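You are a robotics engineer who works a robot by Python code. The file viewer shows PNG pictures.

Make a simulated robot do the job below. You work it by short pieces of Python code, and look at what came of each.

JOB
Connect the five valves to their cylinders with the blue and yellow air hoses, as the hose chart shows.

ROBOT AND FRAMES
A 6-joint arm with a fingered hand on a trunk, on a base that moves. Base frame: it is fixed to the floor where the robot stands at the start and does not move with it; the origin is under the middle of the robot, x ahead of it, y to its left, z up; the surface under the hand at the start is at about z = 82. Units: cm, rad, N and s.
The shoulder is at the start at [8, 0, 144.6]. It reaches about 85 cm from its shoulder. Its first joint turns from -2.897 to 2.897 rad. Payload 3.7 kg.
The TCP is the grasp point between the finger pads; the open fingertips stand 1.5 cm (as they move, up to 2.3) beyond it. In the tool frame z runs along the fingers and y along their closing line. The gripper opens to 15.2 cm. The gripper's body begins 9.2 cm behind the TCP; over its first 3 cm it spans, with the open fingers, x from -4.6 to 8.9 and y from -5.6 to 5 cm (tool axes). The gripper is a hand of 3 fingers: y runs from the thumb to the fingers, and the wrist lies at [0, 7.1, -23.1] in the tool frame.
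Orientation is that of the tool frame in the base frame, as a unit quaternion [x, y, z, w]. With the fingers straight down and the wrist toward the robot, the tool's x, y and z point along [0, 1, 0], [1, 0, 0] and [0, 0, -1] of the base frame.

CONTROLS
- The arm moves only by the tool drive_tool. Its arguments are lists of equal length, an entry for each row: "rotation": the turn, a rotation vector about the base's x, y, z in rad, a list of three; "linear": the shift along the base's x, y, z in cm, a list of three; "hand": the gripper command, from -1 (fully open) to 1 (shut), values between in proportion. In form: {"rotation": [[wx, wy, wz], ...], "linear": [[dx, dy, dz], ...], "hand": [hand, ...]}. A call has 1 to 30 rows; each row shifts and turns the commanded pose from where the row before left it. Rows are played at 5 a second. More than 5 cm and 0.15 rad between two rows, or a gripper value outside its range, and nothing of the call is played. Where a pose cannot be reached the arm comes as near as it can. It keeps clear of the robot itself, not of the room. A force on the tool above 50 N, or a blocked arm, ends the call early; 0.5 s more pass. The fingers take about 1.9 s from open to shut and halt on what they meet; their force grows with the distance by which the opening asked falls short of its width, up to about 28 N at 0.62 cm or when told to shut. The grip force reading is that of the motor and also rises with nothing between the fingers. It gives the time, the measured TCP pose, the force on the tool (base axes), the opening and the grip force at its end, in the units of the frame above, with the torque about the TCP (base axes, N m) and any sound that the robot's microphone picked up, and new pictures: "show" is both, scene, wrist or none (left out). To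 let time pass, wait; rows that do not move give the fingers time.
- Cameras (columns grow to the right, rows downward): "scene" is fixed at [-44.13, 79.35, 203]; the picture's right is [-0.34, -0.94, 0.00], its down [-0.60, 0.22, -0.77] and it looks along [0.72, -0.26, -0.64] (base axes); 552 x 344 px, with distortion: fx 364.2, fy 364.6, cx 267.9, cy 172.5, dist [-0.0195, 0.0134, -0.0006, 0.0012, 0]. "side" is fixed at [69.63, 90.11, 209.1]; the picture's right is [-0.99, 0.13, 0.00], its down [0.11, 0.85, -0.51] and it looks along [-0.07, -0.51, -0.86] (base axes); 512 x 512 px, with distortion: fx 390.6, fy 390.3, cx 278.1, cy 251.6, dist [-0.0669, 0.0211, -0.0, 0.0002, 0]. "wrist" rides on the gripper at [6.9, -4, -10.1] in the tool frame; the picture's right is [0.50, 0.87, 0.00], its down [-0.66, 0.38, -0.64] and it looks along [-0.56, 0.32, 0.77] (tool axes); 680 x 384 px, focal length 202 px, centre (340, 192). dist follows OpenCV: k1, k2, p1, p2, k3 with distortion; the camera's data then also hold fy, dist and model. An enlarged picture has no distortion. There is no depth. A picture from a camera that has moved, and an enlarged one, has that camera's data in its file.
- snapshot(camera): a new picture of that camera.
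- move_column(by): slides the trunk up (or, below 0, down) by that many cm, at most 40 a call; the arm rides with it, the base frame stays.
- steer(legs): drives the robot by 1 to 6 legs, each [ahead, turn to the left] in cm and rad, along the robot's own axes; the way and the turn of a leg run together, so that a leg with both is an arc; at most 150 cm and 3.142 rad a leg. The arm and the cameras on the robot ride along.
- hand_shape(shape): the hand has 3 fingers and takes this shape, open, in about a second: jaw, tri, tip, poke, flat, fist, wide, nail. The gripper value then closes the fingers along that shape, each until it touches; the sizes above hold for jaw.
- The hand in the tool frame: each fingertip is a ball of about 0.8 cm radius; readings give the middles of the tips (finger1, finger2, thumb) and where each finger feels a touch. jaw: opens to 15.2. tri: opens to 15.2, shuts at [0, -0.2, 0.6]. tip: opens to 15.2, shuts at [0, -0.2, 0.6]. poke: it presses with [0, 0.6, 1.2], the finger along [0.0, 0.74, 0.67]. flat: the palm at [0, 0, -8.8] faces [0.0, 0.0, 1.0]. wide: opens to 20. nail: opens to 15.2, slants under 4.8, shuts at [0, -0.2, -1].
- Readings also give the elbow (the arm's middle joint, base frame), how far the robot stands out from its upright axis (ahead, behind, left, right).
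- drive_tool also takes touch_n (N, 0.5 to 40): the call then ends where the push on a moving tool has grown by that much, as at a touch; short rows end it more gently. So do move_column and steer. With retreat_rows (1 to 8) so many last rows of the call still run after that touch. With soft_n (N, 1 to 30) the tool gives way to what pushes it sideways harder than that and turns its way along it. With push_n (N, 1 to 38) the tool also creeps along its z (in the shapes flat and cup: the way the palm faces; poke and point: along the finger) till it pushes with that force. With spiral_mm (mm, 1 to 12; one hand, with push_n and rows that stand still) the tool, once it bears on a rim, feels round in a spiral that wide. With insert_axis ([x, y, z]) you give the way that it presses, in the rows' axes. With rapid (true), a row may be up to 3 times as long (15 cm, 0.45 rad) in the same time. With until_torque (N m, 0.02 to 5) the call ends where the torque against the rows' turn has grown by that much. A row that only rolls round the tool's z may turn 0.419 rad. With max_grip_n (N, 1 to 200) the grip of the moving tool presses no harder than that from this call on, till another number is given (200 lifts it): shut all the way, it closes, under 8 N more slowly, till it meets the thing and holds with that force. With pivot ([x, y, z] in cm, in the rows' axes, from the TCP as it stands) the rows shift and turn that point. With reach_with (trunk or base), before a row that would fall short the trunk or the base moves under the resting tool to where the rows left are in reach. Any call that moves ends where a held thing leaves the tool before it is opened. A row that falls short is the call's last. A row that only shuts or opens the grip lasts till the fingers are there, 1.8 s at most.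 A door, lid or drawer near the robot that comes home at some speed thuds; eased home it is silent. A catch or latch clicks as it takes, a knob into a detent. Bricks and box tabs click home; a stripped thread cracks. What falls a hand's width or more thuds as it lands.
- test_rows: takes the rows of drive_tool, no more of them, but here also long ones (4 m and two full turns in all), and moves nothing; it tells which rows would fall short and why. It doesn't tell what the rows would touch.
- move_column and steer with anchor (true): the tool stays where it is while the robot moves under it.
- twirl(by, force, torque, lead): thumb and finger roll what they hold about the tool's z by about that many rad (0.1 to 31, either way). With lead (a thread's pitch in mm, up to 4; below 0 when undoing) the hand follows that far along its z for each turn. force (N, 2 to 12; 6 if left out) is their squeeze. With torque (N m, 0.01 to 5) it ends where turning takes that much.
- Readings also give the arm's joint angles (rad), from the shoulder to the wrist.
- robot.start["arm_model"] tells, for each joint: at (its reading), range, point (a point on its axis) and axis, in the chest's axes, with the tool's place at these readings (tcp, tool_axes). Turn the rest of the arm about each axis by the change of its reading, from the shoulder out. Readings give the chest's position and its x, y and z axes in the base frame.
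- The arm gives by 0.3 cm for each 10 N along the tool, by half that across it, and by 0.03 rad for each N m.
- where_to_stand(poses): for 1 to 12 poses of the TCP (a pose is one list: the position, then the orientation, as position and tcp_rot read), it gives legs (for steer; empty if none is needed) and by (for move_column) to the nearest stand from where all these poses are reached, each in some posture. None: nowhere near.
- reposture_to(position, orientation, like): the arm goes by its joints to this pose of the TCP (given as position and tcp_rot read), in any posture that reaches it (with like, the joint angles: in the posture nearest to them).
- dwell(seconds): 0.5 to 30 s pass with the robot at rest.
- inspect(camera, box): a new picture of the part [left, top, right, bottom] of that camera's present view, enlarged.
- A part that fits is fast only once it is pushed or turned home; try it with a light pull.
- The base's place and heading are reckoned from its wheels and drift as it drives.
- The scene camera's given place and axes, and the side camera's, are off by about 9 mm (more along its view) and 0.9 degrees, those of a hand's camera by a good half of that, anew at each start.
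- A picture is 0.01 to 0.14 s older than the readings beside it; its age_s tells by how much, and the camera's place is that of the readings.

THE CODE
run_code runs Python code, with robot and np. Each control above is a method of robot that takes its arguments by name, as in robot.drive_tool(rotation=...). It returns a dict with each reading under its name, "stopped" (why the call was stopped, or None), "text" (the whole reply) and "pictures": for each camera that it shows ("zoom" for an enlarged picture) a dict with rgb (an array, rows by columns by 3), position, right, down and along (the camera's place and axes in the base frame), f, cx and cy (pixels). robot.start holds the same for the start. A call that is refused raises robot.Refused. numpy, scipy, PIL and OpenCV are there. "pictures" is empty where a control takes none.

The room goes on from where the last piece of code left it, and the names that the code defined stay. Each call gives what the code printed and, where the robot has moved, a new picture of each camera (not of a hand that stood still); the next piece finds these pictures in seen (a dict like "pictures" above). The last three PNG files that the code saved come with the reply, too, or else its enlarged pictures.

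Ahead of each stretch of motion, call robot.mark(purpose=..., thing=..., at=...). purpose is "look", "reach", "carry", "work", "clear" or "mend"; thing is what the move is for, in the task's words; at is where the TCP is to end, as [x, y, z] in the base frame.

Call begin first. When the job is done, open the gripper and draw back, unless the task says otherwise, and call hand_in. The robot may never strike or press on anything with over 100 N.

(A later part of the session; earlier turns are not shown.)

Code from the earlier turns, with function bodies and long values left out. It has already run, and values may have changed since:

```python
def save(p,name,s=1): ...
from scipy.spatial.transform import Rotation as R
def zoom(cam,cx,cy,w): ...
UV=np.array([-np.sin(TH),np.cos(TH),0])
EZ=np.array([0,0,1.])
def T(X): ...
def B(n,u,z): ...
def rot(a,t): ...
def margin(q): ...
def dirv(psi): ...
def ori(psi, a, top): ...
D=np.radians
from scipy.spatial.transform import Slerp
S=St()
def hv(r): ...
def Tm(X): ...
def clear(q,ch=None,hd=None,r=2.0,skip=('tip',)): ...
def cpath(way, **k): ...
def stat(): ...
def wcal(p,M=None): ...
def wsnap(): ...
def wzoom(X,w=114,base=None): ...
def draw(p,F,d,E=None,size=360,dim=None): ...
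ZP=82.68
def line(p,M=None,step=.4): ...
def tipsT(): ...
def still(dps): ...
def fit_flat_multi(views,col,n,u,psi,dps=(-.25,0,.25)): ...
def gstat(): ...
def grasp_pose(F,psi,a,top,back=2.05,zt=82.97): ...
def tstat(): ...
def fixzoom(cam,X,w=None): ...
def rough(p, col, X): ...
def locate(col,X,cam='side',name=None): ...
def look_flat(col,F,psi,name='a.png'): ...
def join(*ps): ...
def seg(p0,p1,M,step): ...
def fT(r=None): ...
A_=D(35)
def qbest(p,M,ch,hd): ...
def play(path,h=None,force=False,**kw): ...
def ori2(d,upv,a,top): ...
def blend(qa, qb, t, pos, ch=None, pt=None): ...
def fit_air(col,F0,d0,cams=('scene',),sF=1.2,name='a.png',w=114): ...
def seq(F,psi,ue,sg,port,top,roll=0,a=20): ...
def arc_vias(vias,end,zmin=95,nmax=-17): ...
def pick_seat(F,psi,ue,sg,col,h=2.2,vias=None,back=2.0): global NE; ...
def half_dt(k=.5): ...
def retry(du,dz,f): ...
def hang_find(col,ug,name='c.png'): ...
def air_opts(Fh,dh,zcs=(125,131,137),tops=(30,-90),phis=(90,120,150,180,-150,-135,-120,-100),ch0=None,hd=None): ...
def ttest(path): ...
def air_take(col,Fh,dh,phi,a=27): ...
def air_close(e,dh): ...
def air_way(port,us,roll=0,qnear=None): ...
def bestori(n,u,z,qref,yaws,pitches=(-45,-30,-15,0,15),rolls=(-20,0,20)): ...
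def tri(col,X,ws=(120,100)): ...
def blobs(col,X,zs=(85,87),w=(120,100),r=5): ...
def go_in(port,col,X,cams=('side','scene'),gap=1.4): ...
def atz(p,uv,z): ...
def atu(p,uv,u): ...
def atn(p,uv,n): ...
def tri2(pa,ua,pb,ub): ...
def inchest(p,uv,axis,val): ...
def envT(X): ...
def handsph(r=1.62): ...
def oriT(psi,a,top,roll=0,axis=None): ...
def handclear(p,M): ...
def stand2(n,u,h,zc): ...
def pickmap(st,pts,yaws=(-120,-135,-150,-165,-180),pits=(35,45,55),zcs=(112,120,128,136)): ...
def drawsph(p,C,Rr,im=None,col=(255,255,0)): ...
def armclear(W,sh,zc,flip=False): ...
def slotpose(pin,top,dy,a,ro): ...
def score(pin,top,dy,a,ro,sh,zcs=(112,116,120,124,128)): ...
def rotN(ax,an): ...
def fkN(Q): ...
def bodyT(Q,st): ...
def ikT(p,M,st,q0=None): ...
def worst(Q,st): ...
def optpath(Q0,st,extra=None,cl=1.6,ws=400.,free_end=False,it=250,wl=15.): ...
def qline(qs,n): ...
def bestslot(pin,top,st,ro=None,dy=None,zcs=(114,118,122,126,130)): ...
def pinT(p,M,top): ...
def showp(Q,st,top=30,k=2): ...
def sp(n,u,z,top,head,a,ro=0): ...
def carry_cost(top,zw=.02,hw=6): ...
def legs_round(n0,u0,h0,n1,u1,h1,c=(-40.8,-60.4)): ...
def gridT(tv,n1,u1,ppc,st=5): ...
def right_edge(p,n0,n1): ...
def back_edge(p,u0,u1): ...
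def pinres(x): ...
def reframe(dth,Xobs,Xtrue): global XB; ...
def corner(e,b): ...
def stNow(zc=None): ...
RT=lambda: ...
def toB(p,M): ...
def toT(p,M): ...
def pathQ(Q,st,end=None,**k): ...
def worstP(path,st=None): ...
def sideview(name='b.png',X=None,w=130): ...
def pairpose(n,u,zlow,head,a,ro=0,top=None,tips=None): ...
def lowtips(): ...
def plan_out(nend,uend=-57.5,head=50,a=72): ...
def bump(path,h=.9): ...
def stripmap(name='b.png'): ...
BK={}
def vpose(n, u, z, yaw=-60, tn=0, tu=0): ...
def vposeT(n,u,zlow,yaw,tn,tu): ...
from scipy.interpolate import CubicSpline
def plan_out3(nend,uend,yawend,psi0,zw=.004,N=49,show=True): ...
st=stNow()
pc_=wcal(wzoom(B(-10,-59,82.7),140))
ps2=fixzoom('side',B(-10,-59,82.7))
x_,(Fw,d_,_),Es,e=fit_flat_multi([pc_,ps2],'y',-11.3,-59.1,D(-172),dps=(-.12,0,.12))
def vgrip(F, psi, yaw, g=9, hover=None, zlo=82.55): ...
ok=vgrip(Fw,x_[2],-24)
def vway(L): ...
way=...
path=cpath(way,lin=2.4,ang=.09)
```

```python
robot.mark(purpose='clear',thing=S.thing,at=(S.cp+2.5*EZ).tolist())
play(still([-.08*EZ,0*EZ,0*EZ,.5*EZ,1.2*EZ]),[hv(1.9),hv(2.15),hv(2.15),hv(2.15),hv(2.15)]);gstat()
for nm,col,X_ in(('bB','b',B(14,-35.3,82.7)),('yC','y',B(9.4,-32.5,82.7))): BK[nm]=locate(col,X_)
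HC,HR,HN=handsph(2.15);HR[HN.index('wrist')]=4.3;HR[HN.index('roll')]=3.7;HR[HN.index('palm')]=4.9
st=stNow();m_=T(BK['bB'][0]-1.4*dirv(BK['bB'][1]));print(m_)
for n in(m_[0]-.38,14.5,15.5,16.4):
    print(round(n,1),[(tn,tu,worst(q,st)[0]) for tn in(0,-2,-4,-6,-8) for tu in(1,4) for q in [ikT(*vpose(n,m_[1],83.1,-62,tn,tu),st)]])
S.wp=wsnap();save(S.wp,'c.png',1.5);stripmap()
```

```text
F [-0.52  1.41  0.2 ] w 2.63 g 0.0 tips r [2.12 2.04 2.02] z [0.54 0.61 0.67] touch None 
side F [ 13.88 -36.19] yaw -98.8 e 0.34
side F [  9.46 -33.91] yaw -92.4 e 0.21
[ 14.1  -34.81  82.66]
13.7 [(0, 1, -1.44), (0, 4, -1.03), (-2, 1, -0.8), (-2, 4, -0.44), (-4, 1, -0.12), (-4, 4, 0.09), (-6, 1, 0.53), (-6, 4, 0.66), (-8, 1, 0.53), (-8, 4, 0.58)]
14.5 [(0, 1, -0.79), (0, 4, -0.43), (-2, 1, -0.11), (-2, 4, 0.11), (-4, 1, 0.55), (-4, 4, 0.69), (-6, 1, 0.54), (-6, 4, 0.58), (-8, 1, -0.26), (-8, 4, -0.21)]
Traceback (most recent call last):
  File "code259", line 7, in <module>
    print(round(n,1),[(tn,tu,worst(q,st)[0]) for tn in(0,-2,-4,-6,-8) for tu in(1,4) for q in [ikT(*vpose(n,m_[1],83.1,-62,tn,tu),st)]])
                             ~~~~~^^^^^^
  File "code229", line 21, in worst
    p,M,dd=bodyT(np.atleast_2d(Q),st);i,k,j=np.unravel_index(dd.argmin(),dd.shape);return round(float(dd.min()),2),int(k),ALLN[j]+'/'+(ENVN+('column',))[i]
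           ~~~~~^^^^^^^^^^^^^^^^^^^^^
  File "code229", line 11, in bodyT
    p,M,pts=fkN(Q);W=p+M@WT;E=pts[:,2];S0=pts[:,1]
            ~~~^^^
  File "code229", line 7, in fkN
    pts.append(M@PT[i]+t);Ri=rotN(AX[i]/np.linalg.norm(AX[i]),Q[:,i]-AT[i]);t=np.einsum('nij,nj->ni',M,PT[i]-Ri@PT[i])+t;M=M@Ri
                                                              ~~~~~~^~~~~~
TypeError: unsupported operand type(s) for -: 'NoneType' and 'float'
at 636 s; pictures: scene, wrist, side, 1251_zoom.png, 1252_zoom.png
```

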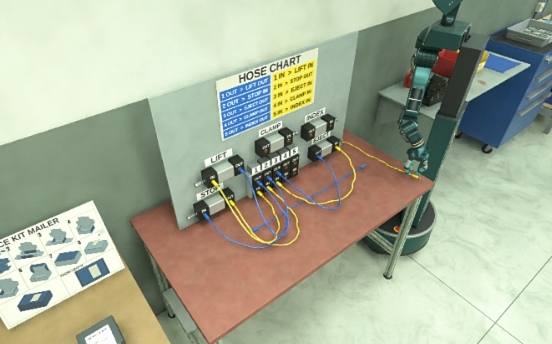

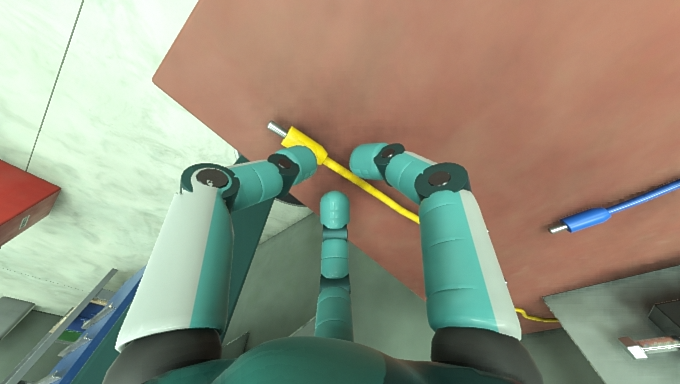

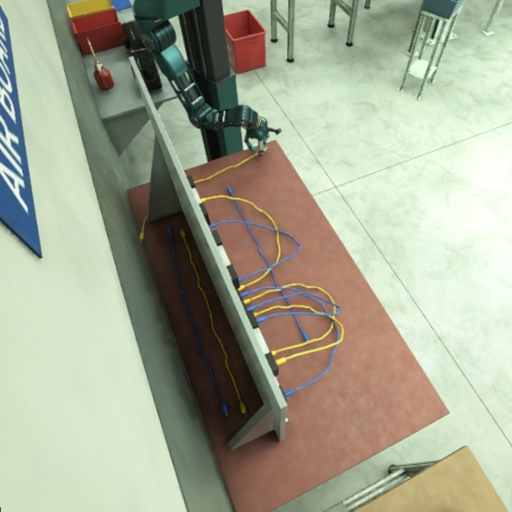

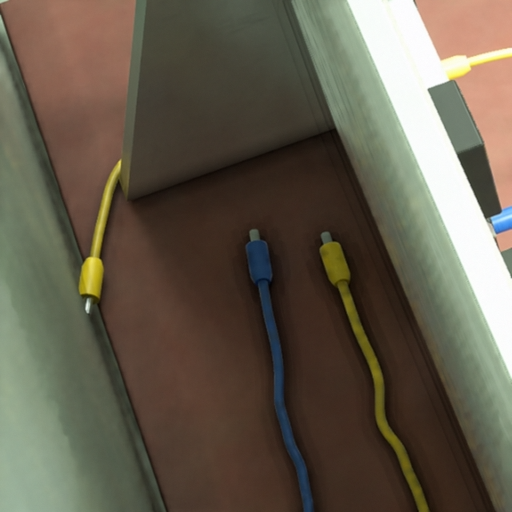

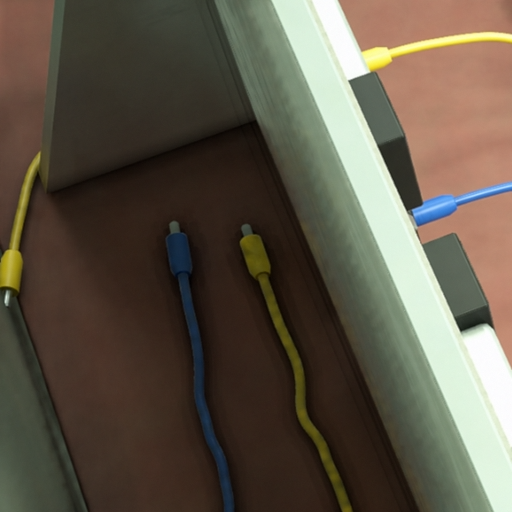

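```python
S.wp=wsnap();stripmap()
pc_=wcal(wzoom(B(-36,-59,82.7),170));n_,u_,a_=rough(pc_,'y',B(-36,-59,82.7));x_,(FyA,d_,_),Es,e=fit_flat_multi([pc_],'y',n_,u_,a_,dps=(-.12,0,.12));print(x_,np.degrees(x_[2]),e);save(draw(pc_,FyA,d_,Es[0],size=400),'a.png')
def pickmap2(st,pts,yaws=(-160,-170,-180),zcs=(112,116,120,124,128),a=35):
    for (n,u) in pts:
        s='  (%d,%d): '%(n,u)
        for ya in yaws:
            s+='| %d: '%ya;ok=[]
            for zc in zcs:
                ch,hd=stand2(*st,zc);q=qbest(*grasp_pose(B(n,u,82.66),D(ya),D(a),30),ch,hd)
                if q is not None and q[5]>0 and min(margin(q),q[2]-.4)>.08 and clear(q,ch,hd,1.6)[0]>.5: ok.append((zc,round(float(q[5]),2)))
            s+=('z%d-%d q5 %.2f-%.2f '%(ok[0][0],ok[-1][0],ok[0][1],ok[-1][1]) if ok else '-- ')
        print(s)
for st_ in((-64,-14,0),(-60,-14,0),(-56,-14,0),(-56,-20,0),(-58,-16,-20)):
    print(st_);pickmap2(st_,((-37,-59),(-29,-60),(-21,-61),(-36,-52)))
```

```text
[-38.09 -60.09  -2.9 ] -166.16682302982272 0.5626724746076153
(-64, -14, 0)
  (-37,-59): | -160: z116-128 q5 2.57-2.84 | -170: z112-120 q5 2.67-2.84 | -180: z112-112 q5 2.85-2.85 
  (-29,-60): | -160: z112-120 q5 2.71-2.88 | -170: -- | -180: -- 
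  (-21,-61): | -160: -- | -170: -- | -180: -- 
  (-36,-52): | -160: z120-128 q5 2.68-2.87 | -170: z116-120 q5 2.74-2.84 | -180: z116-116 q5 2.90-2.90 
(-60, -14, 0)
  (-37,-59): | -160: z116-128 q5 2.49-2.74 | -170: z116-124 q5 2.65-2.83 | -180: z112-120 q5 2.74-2.91 
  (-29,-60): | -160: z112-124 q5 2.60-2.85 | -170: z112-116 q5 2.79-2.87 | -180: -- 
  (-21,-61): | -160: z112-112 q5 2.88-2.88 | -170: -- | -180: -- 
  (-36,-52): | -160: z120-128 q5 2.60-2.79 | -170: z116-124 q5 2.65-2.84 | -180: z116-120 q5 2.80-2.89 
(-56, -14, 0)
  (-37,-59): | -160: z120-128 q5 2.48-2.65 | -170: z116-128 q5 2.56-2.83 | -180: z112-124 q5 2.64-2.91 
  (-29,-60): | -160: z116-128 q5 2.58-2.84 | -170: z112-120 q5 2.68-2.84 | -180: z112-112 q5 2.87-2.87 
  (-21,-61): | -160: z112-120 q5 2.72-2.90 | -170: -- | -180: -- 
  (-36,-52): | -160: z120-128 q5 2.53-2.71 | -170: z120-128 q5 2.66-2.85 | -180: z116-124 q5 2.71-2.90 
(-56, -20, 0)
  (-37,-59): | -160: z120-128 q5 2.50-2.68 | -170: z120-128 q5 2.64-2.83 | -180: z116-124 q5 2.69-2.88 
  (-29,-60): | -160: z116-128 q5 2.57-2.84 | -170: z116-124 q5 2.72-2.91 | -180: z112-116 q5 2.80-2.89 
  (-21,-61): | -160: z112-120 q5 2.68-2.85 | -170: z112-112 q5 2.87-2.87 | -180: -- 
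  (-36,-52): | -160: z124-128 q5 2.67-2.77 | -170: z120-128 q5 2.69-2.89 | -180: z120-124 q5 2.80-2.91 
(-58, -16, -20)
  (-37,-59): | -160: z120-128 q5 2.54-2.72 | -170: z120-128 q5 2.69-2.88 | -180: z116-120 q5 2.75-2.84 
  (-29,-60): | -160: z116-128 q5 2.63-2.90 | -170: z112-120 q5 2.71-2.88 | -180: z112-112 q5 2.88-2.88 
  (-21,-61): | -160: z112-116 q5 2.76-2.84 | -170: -- | -180: -- 
  (-36,-52): | -160: z124-128 q5 2.70-2.80 | -170: z120-124 q5 2.73-2.83 | -180: z120-120 q5 2.85-2.85
at 636 s; pictures: b.png, a.png
```

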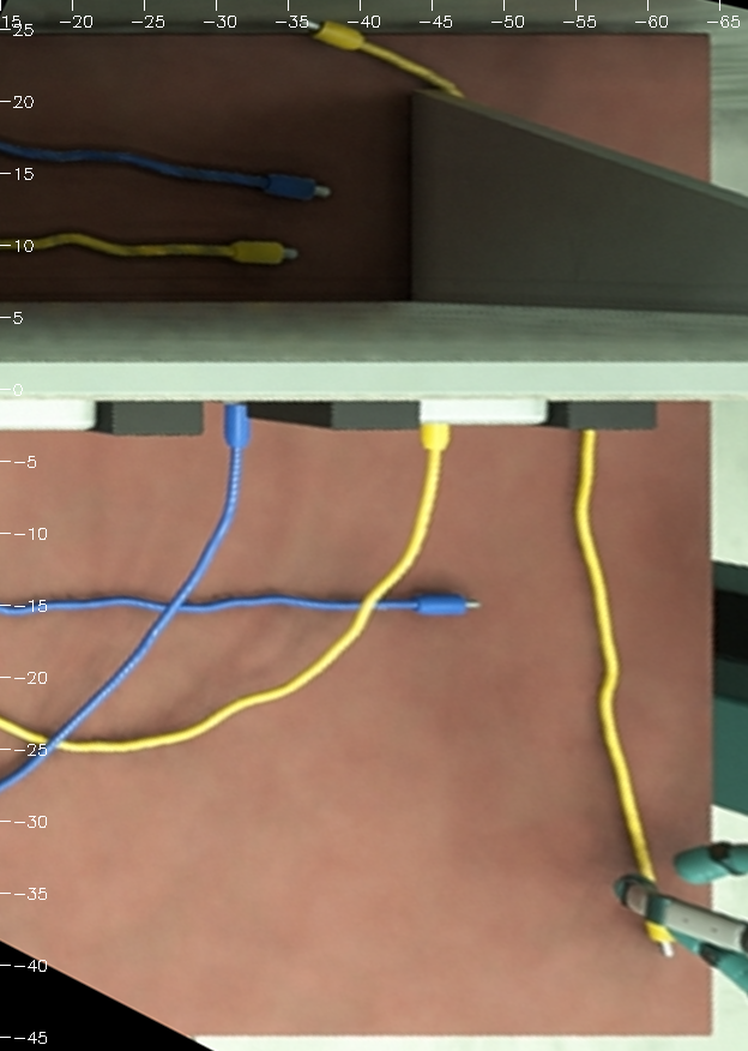

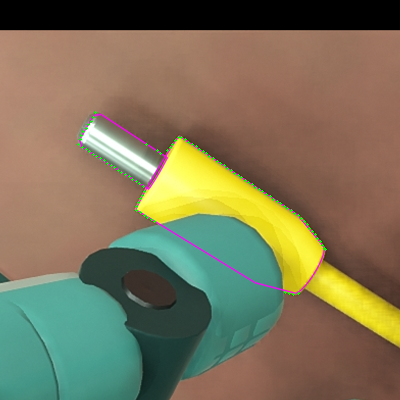

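```python
UE=-64.85
def redge_pose(n,s,a=24,roll=39,m=-.38,psi=np.pi):
    d=dirv(psi);Rr=rot(d,-D(roll));M=Rr@ori(psi,D(a),30);c=B(n,UE+m,81.96+np.sqrt(.49-min(m,0)**2))+s*(Rr@EZ)
    return c-M@np.array([0,0,.55]),M
for st_ in((-56,-20,0),(-56,-27,0),(-60,-24,0),(-60,-30,0),(-64,-28,0),(-64,-34,0),(-52,-25,0)):
    print(st_)
    for zc in(112,118,124,130):
        ch,hd=stand2(*st_,zc);s='   zc %d '%zc
        for K in(grasp_pose(B(-38.1,-60.1,82.66),D(-166),A_,30),grasp_pose(B(-40,-51,82.66),D(-180),A_,30),redge_pose(-41,1.9),redge_pose(-41,0)):
            q=qbest(*K,ch,hd);s+='| far ' if q is None else '| m%.2f e%.1f q3 %.1f q4 %.1f q5 %.2f c%.1f '%(margin(q),q[2],q[3],q[4],q[5],clear(q,ch,hd,1.6)[0])
        print(s)
print('from here')
for K in(grasp_pose(B(-38.1,-60.1,82.66),D(-166),A_,30),redge_pose(-41,0),redge_pose(-25,0)):
    q=qbest(*K,S.ch,S.hd);print(q.round(2),margin(q),worst(q,stNow()))
```

```text
(-56, -20, 0)
   zc 112 | m0.12 e1.9 q3 -0.8 q4 -1.9 q5 2.38 c-4.3 | m-0.09 e2.0 q3 -1.0 q4 -2.1 q5 2.49 c-5.6 | m0.04 e0.8 q3 -0.6 q4 -2.0 q5 2.35 c2.6 | m0.02 e0.9 q3 -0.6 q4 -2.0 q5 2.35 c0.7 
   zc 118 | m0.26 e1.8 q3 -0.7 q4 -1.7 q5 2.52 c0.0 | m0.03 e1.9 q3 -0.9 q4 -2.0 q5 2.67 c-1.2 | m0.25 e0.5 q3 -0.6 q4 -1.8 q5 2.49 c2.6 | m0.22 e0.6 q3 -0.6 q4 -1.8 q5 2.49 c0.7 
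   zc 124 | m0.35 e1.6 q3 -0.7 q4 -1.6 q5 2.65 c1.0 | m0.16 e1.8 q3 -0.8 q4 -1.8 q5 2.84 c1.0 | far | far 
   zc 130 | m0.21 e1.5 q3 -0.7 q4 -1.4 q5 2.79 c1.0 | m0.00 e1.6 q3 -0.8 q4 -1.7 q5 3.00 c1.0 | far | far 
(-56, -27, 0)
   zc 112 | m-0.01 e2.1 q3 -0.9 q4 -2.0 q5 2.37 c-6.2 | m-0.22 e2.2 q3 -1.1 q4 -2.2 q5 2.46 c-7.1 | m-0.21 e1.3 q3 -0.7 q4 -2.2 q5 2.22 c1.3 | m-0.21 e1.3 q3 -0.7 q4 -2.2 q5 2.24 c0.1 
   zc 118 | m0.13 e2.0 q3 -0.8 q4 -1.9 q5 2.54 c-1.8 | m-0.10 e2.1 q3 -1.0 q4 -2.1 q5 2.70 c-2.6 | m-0.06 e1.2 q3 -0.6 q4 -2.1 q5 2.36 c2.6 | m-0.06 e1.2 q3 -0.6 q4 -2.1 q5 2.38 c0.7 
   zc 124 | m0.28 e1.8 q3 -0.8 q4 -1.7 q5 2.70 c1.0 | m0.03 e1.9 q3 -0.9 q4 -2.0 q5 2.90 c1.0 | m0.12 e0.9 q3 -0.6 q4 -1.9 q5 2.49 c2.6 | m0.13 e1.0 q3 -0.6 q4 -1.9 q5 2.51 c0.7 
   zc 130 | m0.15 e1.7 q3 -0.8 q4 -1.6 q5 2.85 c1.0 | m-0.07 e1.8 q3 -0.8 q4 -1.8 q5 3.08 c1.0 | m0.35 e0.6 q3 -0.5 q4 -1.6 q5 2.66 c2.6 | m0.32 e0.6 q3 -0.5 q4 -1.6 q5 2.68 c0.7 
(-60, -24, 0)
   zc 112 | m0.05 e1.9 q3 -0.8 q4 -2.0 q5 2.46 c-4.2 | m-0.17 e2.0 q3 -1.0 q4 -2.2 q5 2.56 c-5.4 | m-0.08 e0.9 q3 -0.6 q4 -2.1 q5 2.39 c2.6 | m-0.09 e1.0 q3 -0.6 q4 -2.1 q5 2.40 c0.7 
   zc 118 | m0.18 e1.8 q3 -0.8 q4 -1.8 q5 2.60 c0.1 | m-0.06 e1.9 q3 -0.9 q4 -2.1 q5 2.76 c-1.0 | m0.10 e0.7 q3 -0.6 q4 -1.9 q5 2.52 c2.6 | m0.09 e0.8 q3 -0.6 q4 -1.9 q5 2.53 c0.7 
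   zc 124 | m0.25 e1.6 q3 -0.8 q4 -1.7 q5 2.75 c1.0 | m0.06 e1.8 q3 -0.9 q4 -1.9 q5 2.94 c1.0 | far | far 
   zc 130 | m0.11 e1.5 q3 -0.8 q4 -1.5 q5 2.90 c1.0 | m-0.11 e1.6 q3 -0.8 q4 -1.8 q5 3.11 c1.0 | far | far 
(-60, -30, 0)
   zc 112 | m-0.06 e2.0 q3 -0.9 q4 -2.1 q5 2.45 c-5.7 | m-0.28 e2.1 q3 -1.2 q4 -2.3 q5 2.55 c-6.4 | m-0.27 e1.3 q3 -0.7 q4 -2.3 q5 2.31 c1.2 | m-0.27 e1.3 q3 -0.7 q4 -2.3 q5 2.33 c0.1 
   zc 118 | m0.07 e1.9 q3 -0.9 q4 -1.9 q5 2.63 c-1.3 | m-0.17 e2.0 q3 -1.0 q4 -2.2 q5 2.79 c-2.0 | m-0.12 e1.2 q3 -0.6 q4 -2.1 q5 2.44 c2.6 | m-0.11 e1.2 q3 -0.6 q4 -2.1 q5 2.47 c0.7 
   zc 124 | m0.21 e1.8 q3 -0.8 q4 -1.8 q5 2.79 c1.0 | m-0.05 e1.9 q3 -0.9 q4 -2.1 q5 3.00 c1.0 | m0.06 e1.0 q3 -0.5 q4 -1.9 q5 2.58 c2.6 | m0.08 e1.0 q3 -0.5 q4 -1.9 q5 2.60 c0.7 
   zc 130 | m0.05 e1.6 q3 -0.8 q4 -1.6 q5 2.95 c1.0 | m-0.10 e1.7 q3 -0.8 q4 -1.9 q5 -3.10 c1.0 | m0.27 e0.6 q3 -0.5 q4 -1.7 q5 2.73 c2.6 | m0.24 e0.6 q3 -0.5 q4 -1.7 q5 2.76 c0.7 
(-64, -28, 0)
   zc 112 | m-0.01 e1.8 q3 -0.9 q4 -2.0 q5 2.54 c-3.8 | m-0.24 e1.9 q3 -1.1 q4 -2.2 q5 2.65 c-4.8 | m-0.17 e1.0 q3 -0.6 q4 -2.2 q5 2.46 c2.6 | m-0.17 e1.0 q3 -0.6 q4 -2.2 q5 2.47 c0.7 
   zc 118 | m0.11 e1.7 q3 -0.8 q4 -1.9 q5 2.70 c0.5 | m-0.14 e1.8 q3 -1.0 q4 -2.1 q5 2.86 c-0.4 | m0.01 e0.8 q3 -0.5 q4 -2.0 q5 2.58 c2.6 | m0.01 e0.9 q3 -0.5 q4 -2.0 q5 2.60 c0.7 
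   zc 124 | m0.15 e1.6 q3 -0.8 q4 -1.8 q5 2.85 c1.0 | m-0.05 e1.7 q3 -0.9 q4 -2.0 q5 3.05 c1.0 | m0.25 e0.4 q3 -0.5 q4 -1.7 q5 2.75 c2.6 | m0.24 e0.5 q3 -0.5 q4 -1.7 q5 2.76 c0.7 
   zc 130 | m-0.00 e1.4 q3 -0.8 q4 -1.6 q5 3.00 c1.0 | m-0.06 e1.5 q3 -0.8 q4 -1.9 q5 -3.06 c1.0 | far | far 
(-64, -34, 0)
   zc 112 | m-0.12 e2.0 q3 -1.0 q4 -2.1 q5 2.55 c-5.0 | m-0.34 e2.0 q3 -1.2 q4 -2.4 q5 2.65 c-5.6 | m-0.34 e1.3 q3 -0.7 q4 -2.3 q5 2.40 c0.9 | m-0.34 e1.4 q3 -0.7 q4 -2.3 q5 2.43 c-0.1 
   zc 118 | m-0.00 e1.9 q3 -0.9 q4 -2.0 q5 2.73 c-0.7 | m-0.25 e1.9 q3 -1.0 q4 -2.3 q5 2.90 c-1.3 | m-0.19 e1.2 q3 -0.6 q4 -2.2 q5 2.54 c2.6 | m-0.18 e1.2 q3 -0.6 q4 -2.2 q5 2.57 c0.7 
   zc 124 | m0.10 e1.7 q3 -0.8 q4 -1.9 q5 2.90 c1.0 | m-0.13 e1.8 q3 -0.9 q4 -2.1 q5 3.12 c1.0 | m-0.00 e1.0 q3 -0.5 q4 -2.0 q5 2.67 c2.6 | m0.01 e1.0 q3 -0.5 q4 -2.0 q5 2.70 c0.7 
   zc 130 | m-0.06 e1.5 q3 -0.8 q4 -1.7 q5 3.07 c1.0 | m0.01 e1.6 q3 -0.8 q4 -2.0 q5 -2.98 c1.0 | m0.18 e0.6 q3 -0.5 q4 -1.8 q5 2.82 c2.6 | m0.15 e0.6 q3 -0.5 q4 -1.7 q5 2.85 c0.7 
(-52, -25, 0)
   zc 112 | m0.02 e2.1 q3 -0.8 q4 -2.0 q5 2.29 c-6.7 | m-0.17 e2.3 q3 -1.0 q4 -2.2 q5 2.39 c-7.7 | m-0.17 e1.3 q3 -0.7 q4 -2.2 q5 2.14 c1.1 | m-0.16 e1.3 q3 -0.7 q4 -2.2 q5 2.16 c-0.1 
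   zc 118 | m0.18 e2.0 q3 -0.7 q4 -1.8 q5 2.46 c-2.3 | m-0.04 e2.2 q3 -0.9 q4 -2.0 q5 2.61 c-3.1 | m-0.02 e1.2 q3 -0.6 q4 -2.0 q5 2.27 c2.6 | m-0.01 e1.2 q3 -0.6 q4 -2.0 q5 2.29 c0.7 
   zc 124 | m0.35 e1.9 q3 -0.7 q4 -1.7 q5 2.60 c1.0 | m0.11 e2.0 q3 -0.8 q4 -1.9 q5 2.81 c1.0 | m0.16 e1.0 q3 -0.6 q4 -1.8 q5 2.41 c2.6 | m0.17 e1.0 q3 -0.6 q4 -1.8 q5 2.43 c0.7 
   zc 130 | m0.25 e1.7 q3 -0.7 q4 -1.5 q5 2.75 c1.0 | m0.02 e1.8 q3 -0.8 q4 -1.7 q5 2.98 c1.0 | m0.42 e0.6 q3 -0.6 q4 -1.6 q5 2.57 c2.6 | m0.41 e0.6 q3 -0.6 q4 -1.6 q5 2.59 c0.7 
from here
[-1.57  0.36  1.45  0.71 -2.32 -0.41] -0.316571514114238 (0.78, 0, 'finger/table')
[-1.79 -0.17  1.98  0.55 -1.53 -0.53] 0.47703515487834847 (0.86, 0, 'palm/table')
[-1.08 -0.25  2.05  0.62 -1.91 -1.12] 0.09251814388703505 (0.86, 0, 'palm/table')
at 636 s; pictures: none, as the robot has not moved
```

```python
def plan_in(pose,vias,N=41):
    st=stNow();qh=ikT(*vpose(*pose),st);print('hover',worst(qh,st))
    qs_=[S.q]+[ikT(*vpose(*v),st) for v in vias]+[qh]
    ex=lambda p,M,Q:.002*(p[:,2]-88)**2+np.maximum(86.3-p[:,2],0)**2*3
    Q=optpath(qline(qs_,N),st,extra=ex,ws=900.,it=800,wl=30,cl=1.9);path=pathQ(Q,st,lin=3.0,ang=.09,ease=3)
    print(worstP(path),worstP((path[0][:-3],path[1][:-3])),ttest(path));print(Tm(path[0])[::3].round(0).tolist());return path
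VI=[(-12,-60,87,-45),(8,-61,90,-70),(18,-47,103,-62,0,8),(17,-36,97,-62,0,-2)]
S.thing='blue hose behind the panel'
path=plan_in((13.75,-34.8,85.7,-64,-6,2),VI)
```

```text
hover (1.04, 0, 'fore/gusset')
((1.03, 38, 'fore/gusset'), 'margin 0.08 elbow 0.80', 39) ((1.57, 30, 'finger/gusset'), 'margin 0.08 elbow 0.97', 36) every row is in reach
[[-34.0, -59.0, 86.0], [-30.0, -57.0, 87.0], [-24.0, -57.0, 88.0], [-17.0, -57.0, 88.0], [-11.0, -58.0, 89.0], [-4.0, -59.0, 90.0], [3.0, -60.0, 92.0], [11.0, -57.0, 95.0], [17.0, -53.0, 100.0], [18.0, -45.0, 105.0], [17.0, -37.0, 104.0], [16.0, -34.0, 96.0], [14.0, -34.0, 88.0]]
at 636 s; pictures: scene, wrist, side
```

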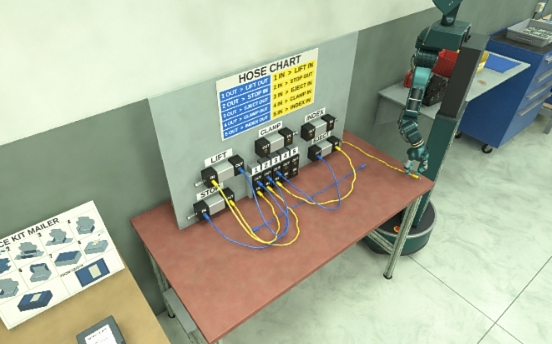

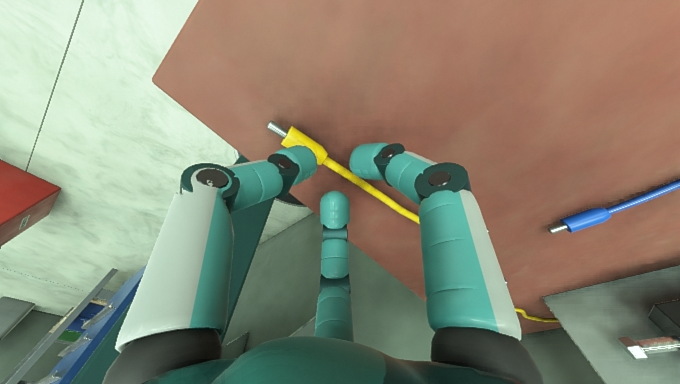

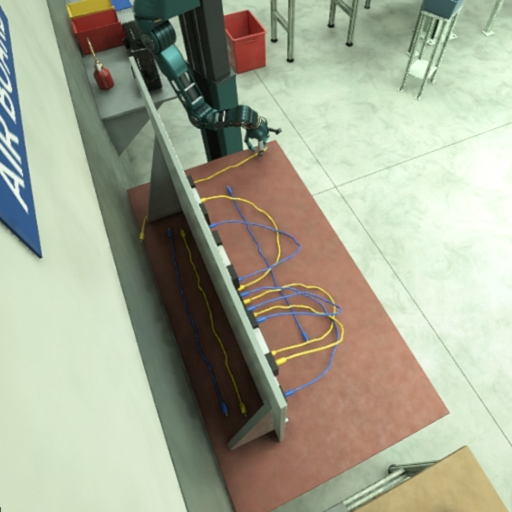

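```python
def retime(path,n,slow=1.5,ease=3,lin=4.4,ang=.135):
    P=np.vstack([S.cp,path[0]]);Rs=R.from_matrix(np.concatenate([[S.cM],path[1]]));t=Tm(P);w=1+(slow-1)/(1+np.exp(-(t[1:,0]-9)/2))
    ds=np.maximum(np.linalg.norm(np.diff(P,axis=0),axis=1)/lin,(Rs[1:]*Rs[:-1].inv()).magnitude()/ang)*w+1e-6;s=np.r_[0,np.cumsum(ds)]
    n=max(n,int(np.ceil(s[-1]+ease)));e=np.minimum(1,np.minimum(np.arange(n)+1,n-np.arange(n))/(ease+1));tt=np.minimum(np.cumsum(e)/e.sum()*s[-1],s[-1])
    return CubicSpline(s,P)(tt),Slerp(s,Rs)(tt).as_matrix()
p2_=retime(path,30,slow=1.35,ease=2);print(worstP(p2_))
if len(p2_[0])>30: p2_=retime(path,30,slow=1.15,ease=2);print(worstP(p2_))
robot.mark(purpose='reach',thing=S.thing,at=B(14.1,-34.8,83.5).tolist())
k_=max(0,len(p2_[0])-30)
if k_: play((p2_[0][:k_],p2_[1][:k_]))
play((p2_[0][k_:],p2_[1][k_:]));stat();print(tipsT().round(2).tolist())
Fw,pw=look_flat('b',BK['bB'][0],BK['bB'][1]);save(S.wp,'c.png',2);sideview()
```

```text
((1.03, 29, 'fore/gusset'), 'margin 0.08 elbow 0.80', 30)
T [ 13.69 -34.58  86.26] err [-0.18  0.19 -0.04] 0.007 F [ 0.57 -0.17  0.4 ] q [-0.74  0.89  0.8   0.69 -1.31  2.14] zc 127.89 tips r [2.11 2.2  2.1 ] z [0.52 0.61 0.62] grip 0.0 
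[[15.73, -34.77, 85.52], [12.39, -36.37, 85.71], [12.72, -32.67, 85.81]]
flat [ 13.92 -35.84] yaw -99.1 shift [0.04 0.34] inl 85 e 0.66
at 642 s; pictures: scene, wrist, side, a.png, c.png, b.png
```

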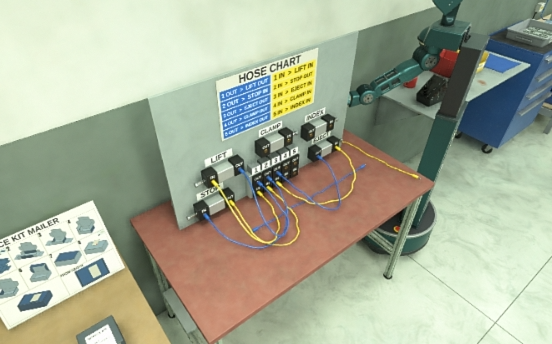

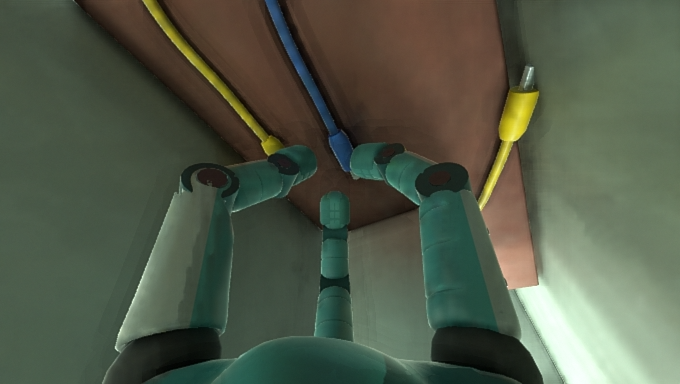

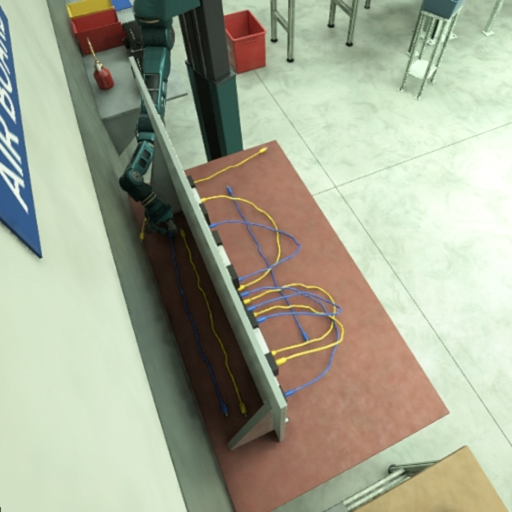

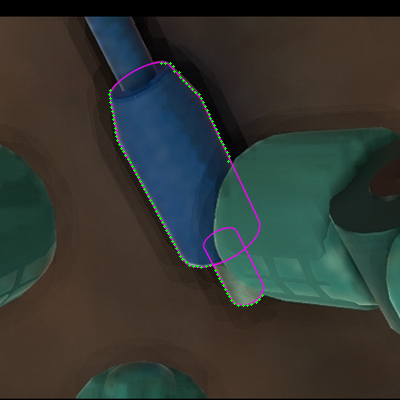

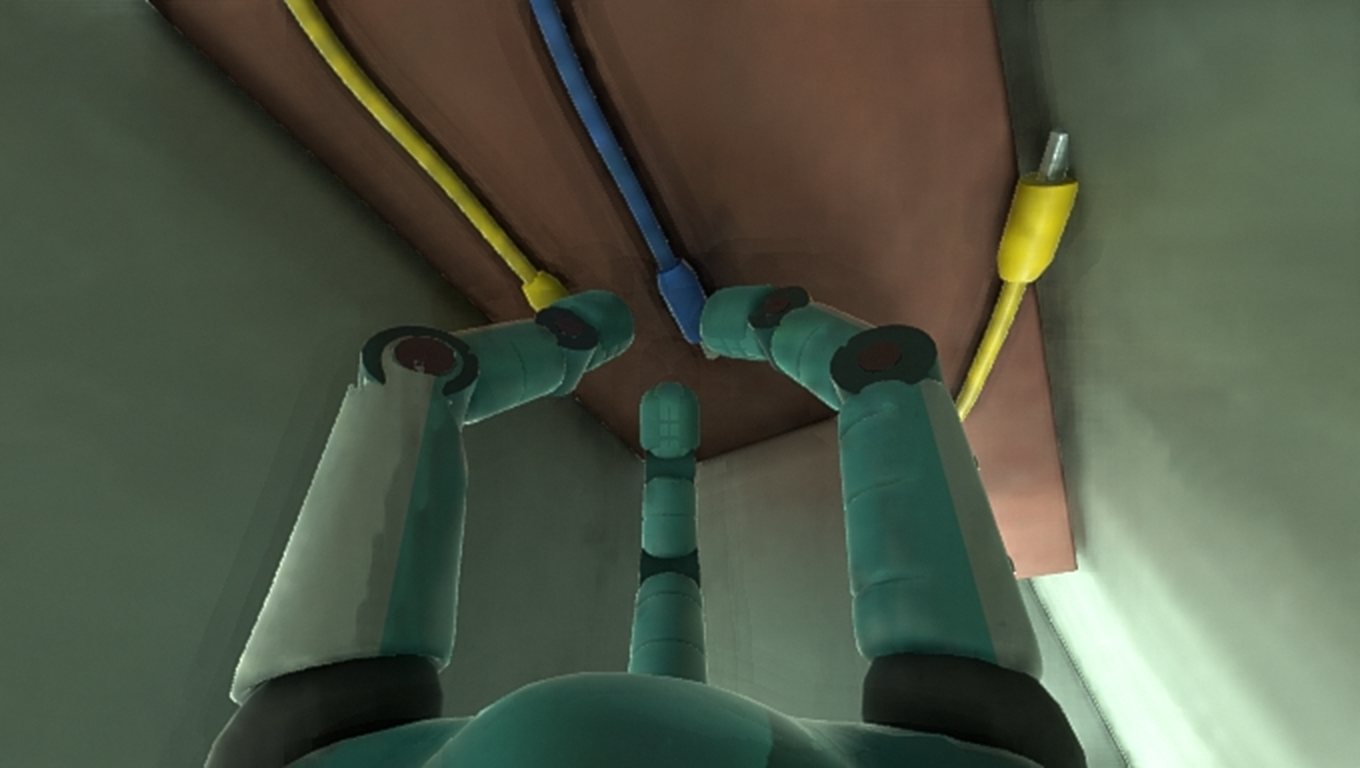

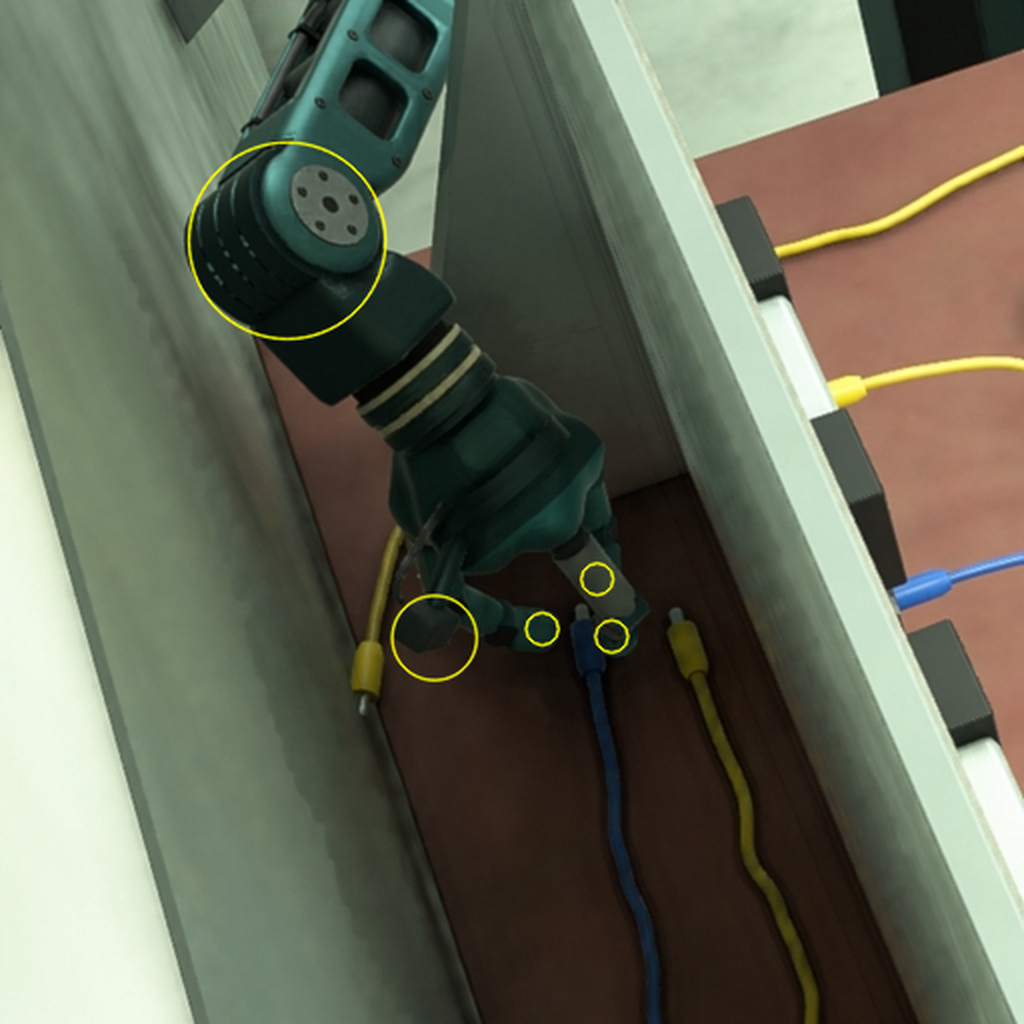

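```python
def cage_slide(n0,u0,tn0,tu0,yaw0,L,zexp=83.25):
    off=(S.cp-S.p)*[1,1,0];k0=vposeT(n0,u0,84.1,yaw0,tn0,tu0);k1=vposeT(n0,u0,82.6,yaw0,tn0,tu0)
    path=join(line(k0[0]+off,k0[1],.6),seg(k0[0]+off,k1[0]+off,k0[1],.3));print(worstP(path))
    r=play(path,touch_n=3.5);print(bool(r['stopped']),fT().round(1),tipsT().round(2).tolist(),S.r.get('touch'));zt=tipsT()[:,2].min()
    if not(r['stopped'] and zt<zexp): return False
    way=[vposeT(n,u,zt+.1,y,tn,tu) for n,u,y,tn,tu in L];path=cpath(way,lin=.55,ang=.035,ease=1);print(worstP(path));robot.mark(purpose='work',thing=S.thing,at=way[-1][0].tolist())
    play(path);print(fT().round(1),tipsT().round(2).tolist(),S.r.get('touch'));return True
if cage_slide(13.75,-34.5,-6,2,-64,[(14.3,-34.55,-64,-4.6,2),(15.3,-34.6,-63,-2.4,1.6),(16.35,-34.6,-63,0,1.)]):
    Fw,pw=look_flat('b',B(16.6,-36.,ZP),D(-92));save(S.wp,'c.png',2)
```

```text
((0.44, 7, 'fore/gusset'), 'margin 0.60 elbow 0.63', 8)
True [0.9 0.  0.4] [[16.07, -34.6, 82.99], [12.66, -36.29, 83.24], [12.99, -32.58, 83.34]] None
((0.44, 0, 'fore/gusset'), 'margin 0.56 elbow 0.60', 6)
[-0.6 -0.   0.5] [[18.44, -34.84, 83.04], [15.06, -36.6, 82.98], [15.3, -32.89, 83.03]] None
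flat [ 16.57 -35.96] yaw -92.0 shift [-0.03  0.04] inl 94 e 0.78
at 646 s; pictures: scene, wrist, side, a.png, c.png
```

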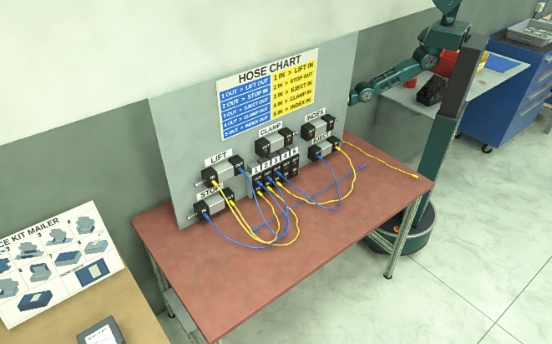

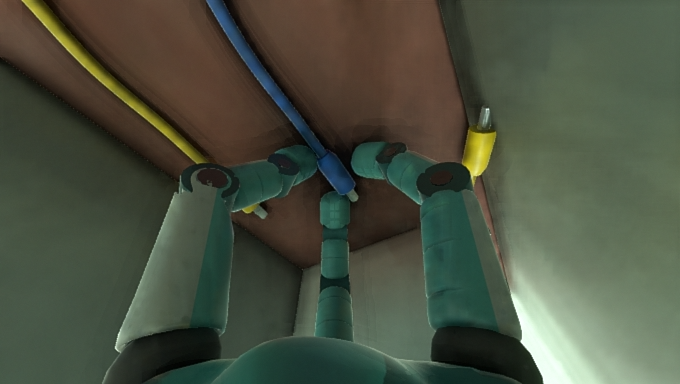

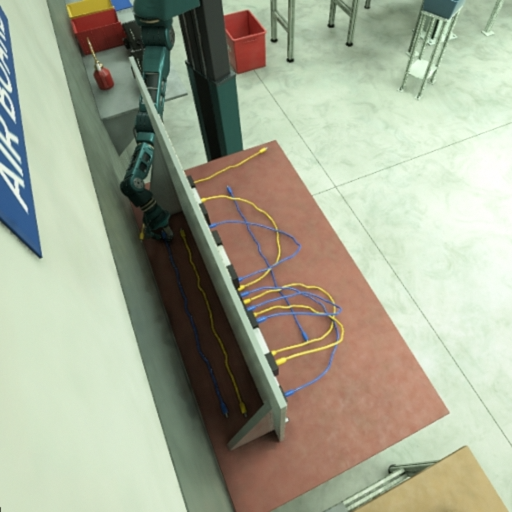

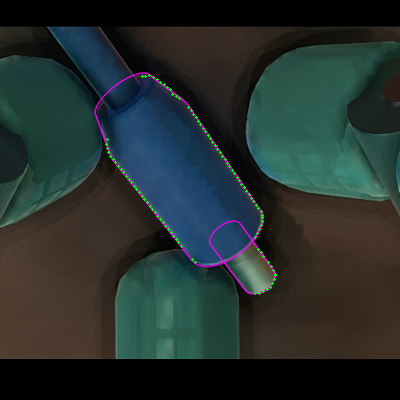

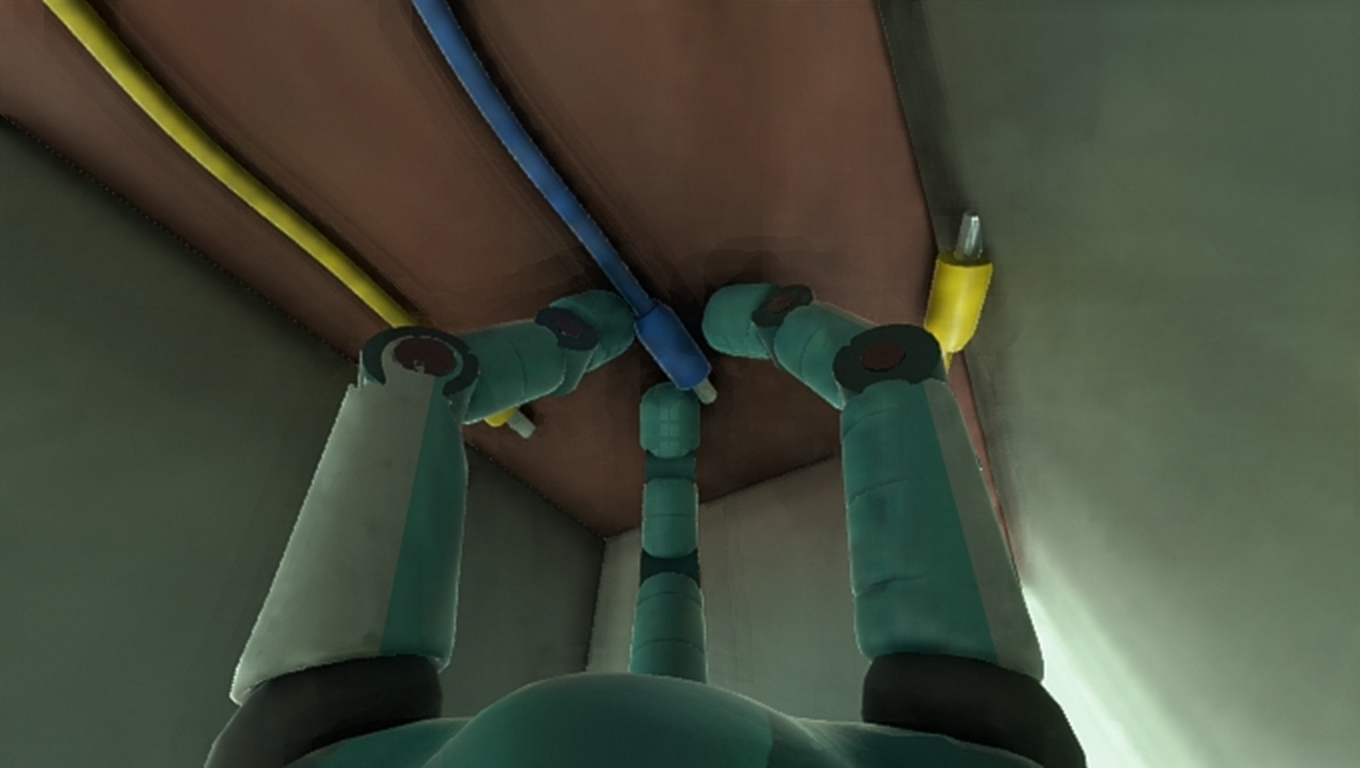

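```python
r=play(still([.2*UV,-.1*EZ,-.12*EZ,-.12*EZ]),touch_n=3.5);print(bool(r['stopped']),fT().round(1),tipsT().round(2).tolist(),S.r.get('touch'))
r=play(still([0*EZ]*4),hv(1.3),max_grip_n=10);tstat()
Fw,pw=look_flat('b',Fw,pw);save(wcal(zoom('wrist',334,175,130)),'c.png')
HC,HR,HN=handsph(1.7);HR[HN.index('wrist')]=4.3;HR[HN.index('roll')]=3.7;HR[HN.index('palm')]=4.9
path=plan_out3(-8.5,-59,-73,pw,N=37)
```

```text
True [ 0.7 -0.5  1.7] [[18.39, -34.78, 83.04], [15.01, -36.53, 82.98], [15.24, -32.82, 83.03]] [[1.47, 1.55, 1.53], [-1.51, 1.38, 1.53], None]
F [ 0.17 -0.47  2.3 ] w 1.91 g 10.1 tips r [1.72 1.43 1.54] z [0.52 0.38 0.56] touch [[1.09, 0.71, 0.83], [-0.65, 0.93, 0.56], [0.45, -1.1, 0.64]] 
 tips [[17.94, -34.72, 83.07], [15.47, -35.92, 83.19], [15.51, -33.32, 83.05]] touch [[17.51, -34.82, 82.76], [16.06, -35.81, 83.01], [16.12, -33.5, 82.97]]
flat [ 16.94 -36.01] yaw -87.8 shift [ 0.37 -0.05] inl 55 e 0.66
0 [ 16.2 -34.7  83.9] plug head -88 elev -0 roll 0 [-0.74  0.93  0.67  0.62 -1.23  2.03] (0.7, 'fore/gusset')
4 [ 16.8 -35.3  93.4] plug head -83 elev 2 roll 4 [-0.75  0.97  0.96  0.55 -1.55  2.13] (1.82, 'wrist/wall')
8 [ 17.7 -37.7 101.1] plug head -82 elev 0 roll 8 [-0.73  0.96  1.29  0.53 -1.79  2.22] (1.43, 'finger/gusset')
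12 [ 18.  -42.9 102.6] plug head -89 elev -3 roll 11 [-0.68  0.82  1.67  0.52 -1.9   2.35] (1.47, 'finger/wall')
16 [ 17.9 -50.2  98.9] plug head -101 elev -6 roll 10 [-0.6   0.58  2.    0.47 -1.91  2.48] (1.36, 'finger/gusset')
20 [ 14.4 -56.4  92.6] plug head -111 elev -1 roll 6 [-0.59  0.36  2.15  0.4  -1.9   2.6 ] (2.81, 'cam/wall')
24 [  9.2 -59.3  88. ] plug head -115 elev 4 roll 3 [-0.65  0.19  2.21  0.35 -1.84  2.71] (3.42, 'finger/panel')
28 [  3.7 -59.8  85.7] plug head -114 elev 5 roll 1 [-0.78  0.07  2.27  0.3  -1.76  2.79] (2.97, 'finger/panel')
32 [ -2.3 -59.4  84.6] plug head -108 elev 3 roll 0 [-0.96 -0.01  2.31  0.27 -1.68  2.83] (1.75, 'cam/panel')
36 [ -8.5 -59.   83.9] plug head -98 elev 1 roll -0 [-1.17 -0.06  2.32  0.25 -1.6   2.84] (4.4, 'finger/table')
((0.64, 0, 'fore/gusset'), 'margin 0.10 elbow 0.66', 32) ((1.2, 12, 'finger/gusset'), 'margin 0.10 elbow 0.82', 29) every row is in reach
at 649 s; pictures: scene, wrist, side, a.png, c.png
```

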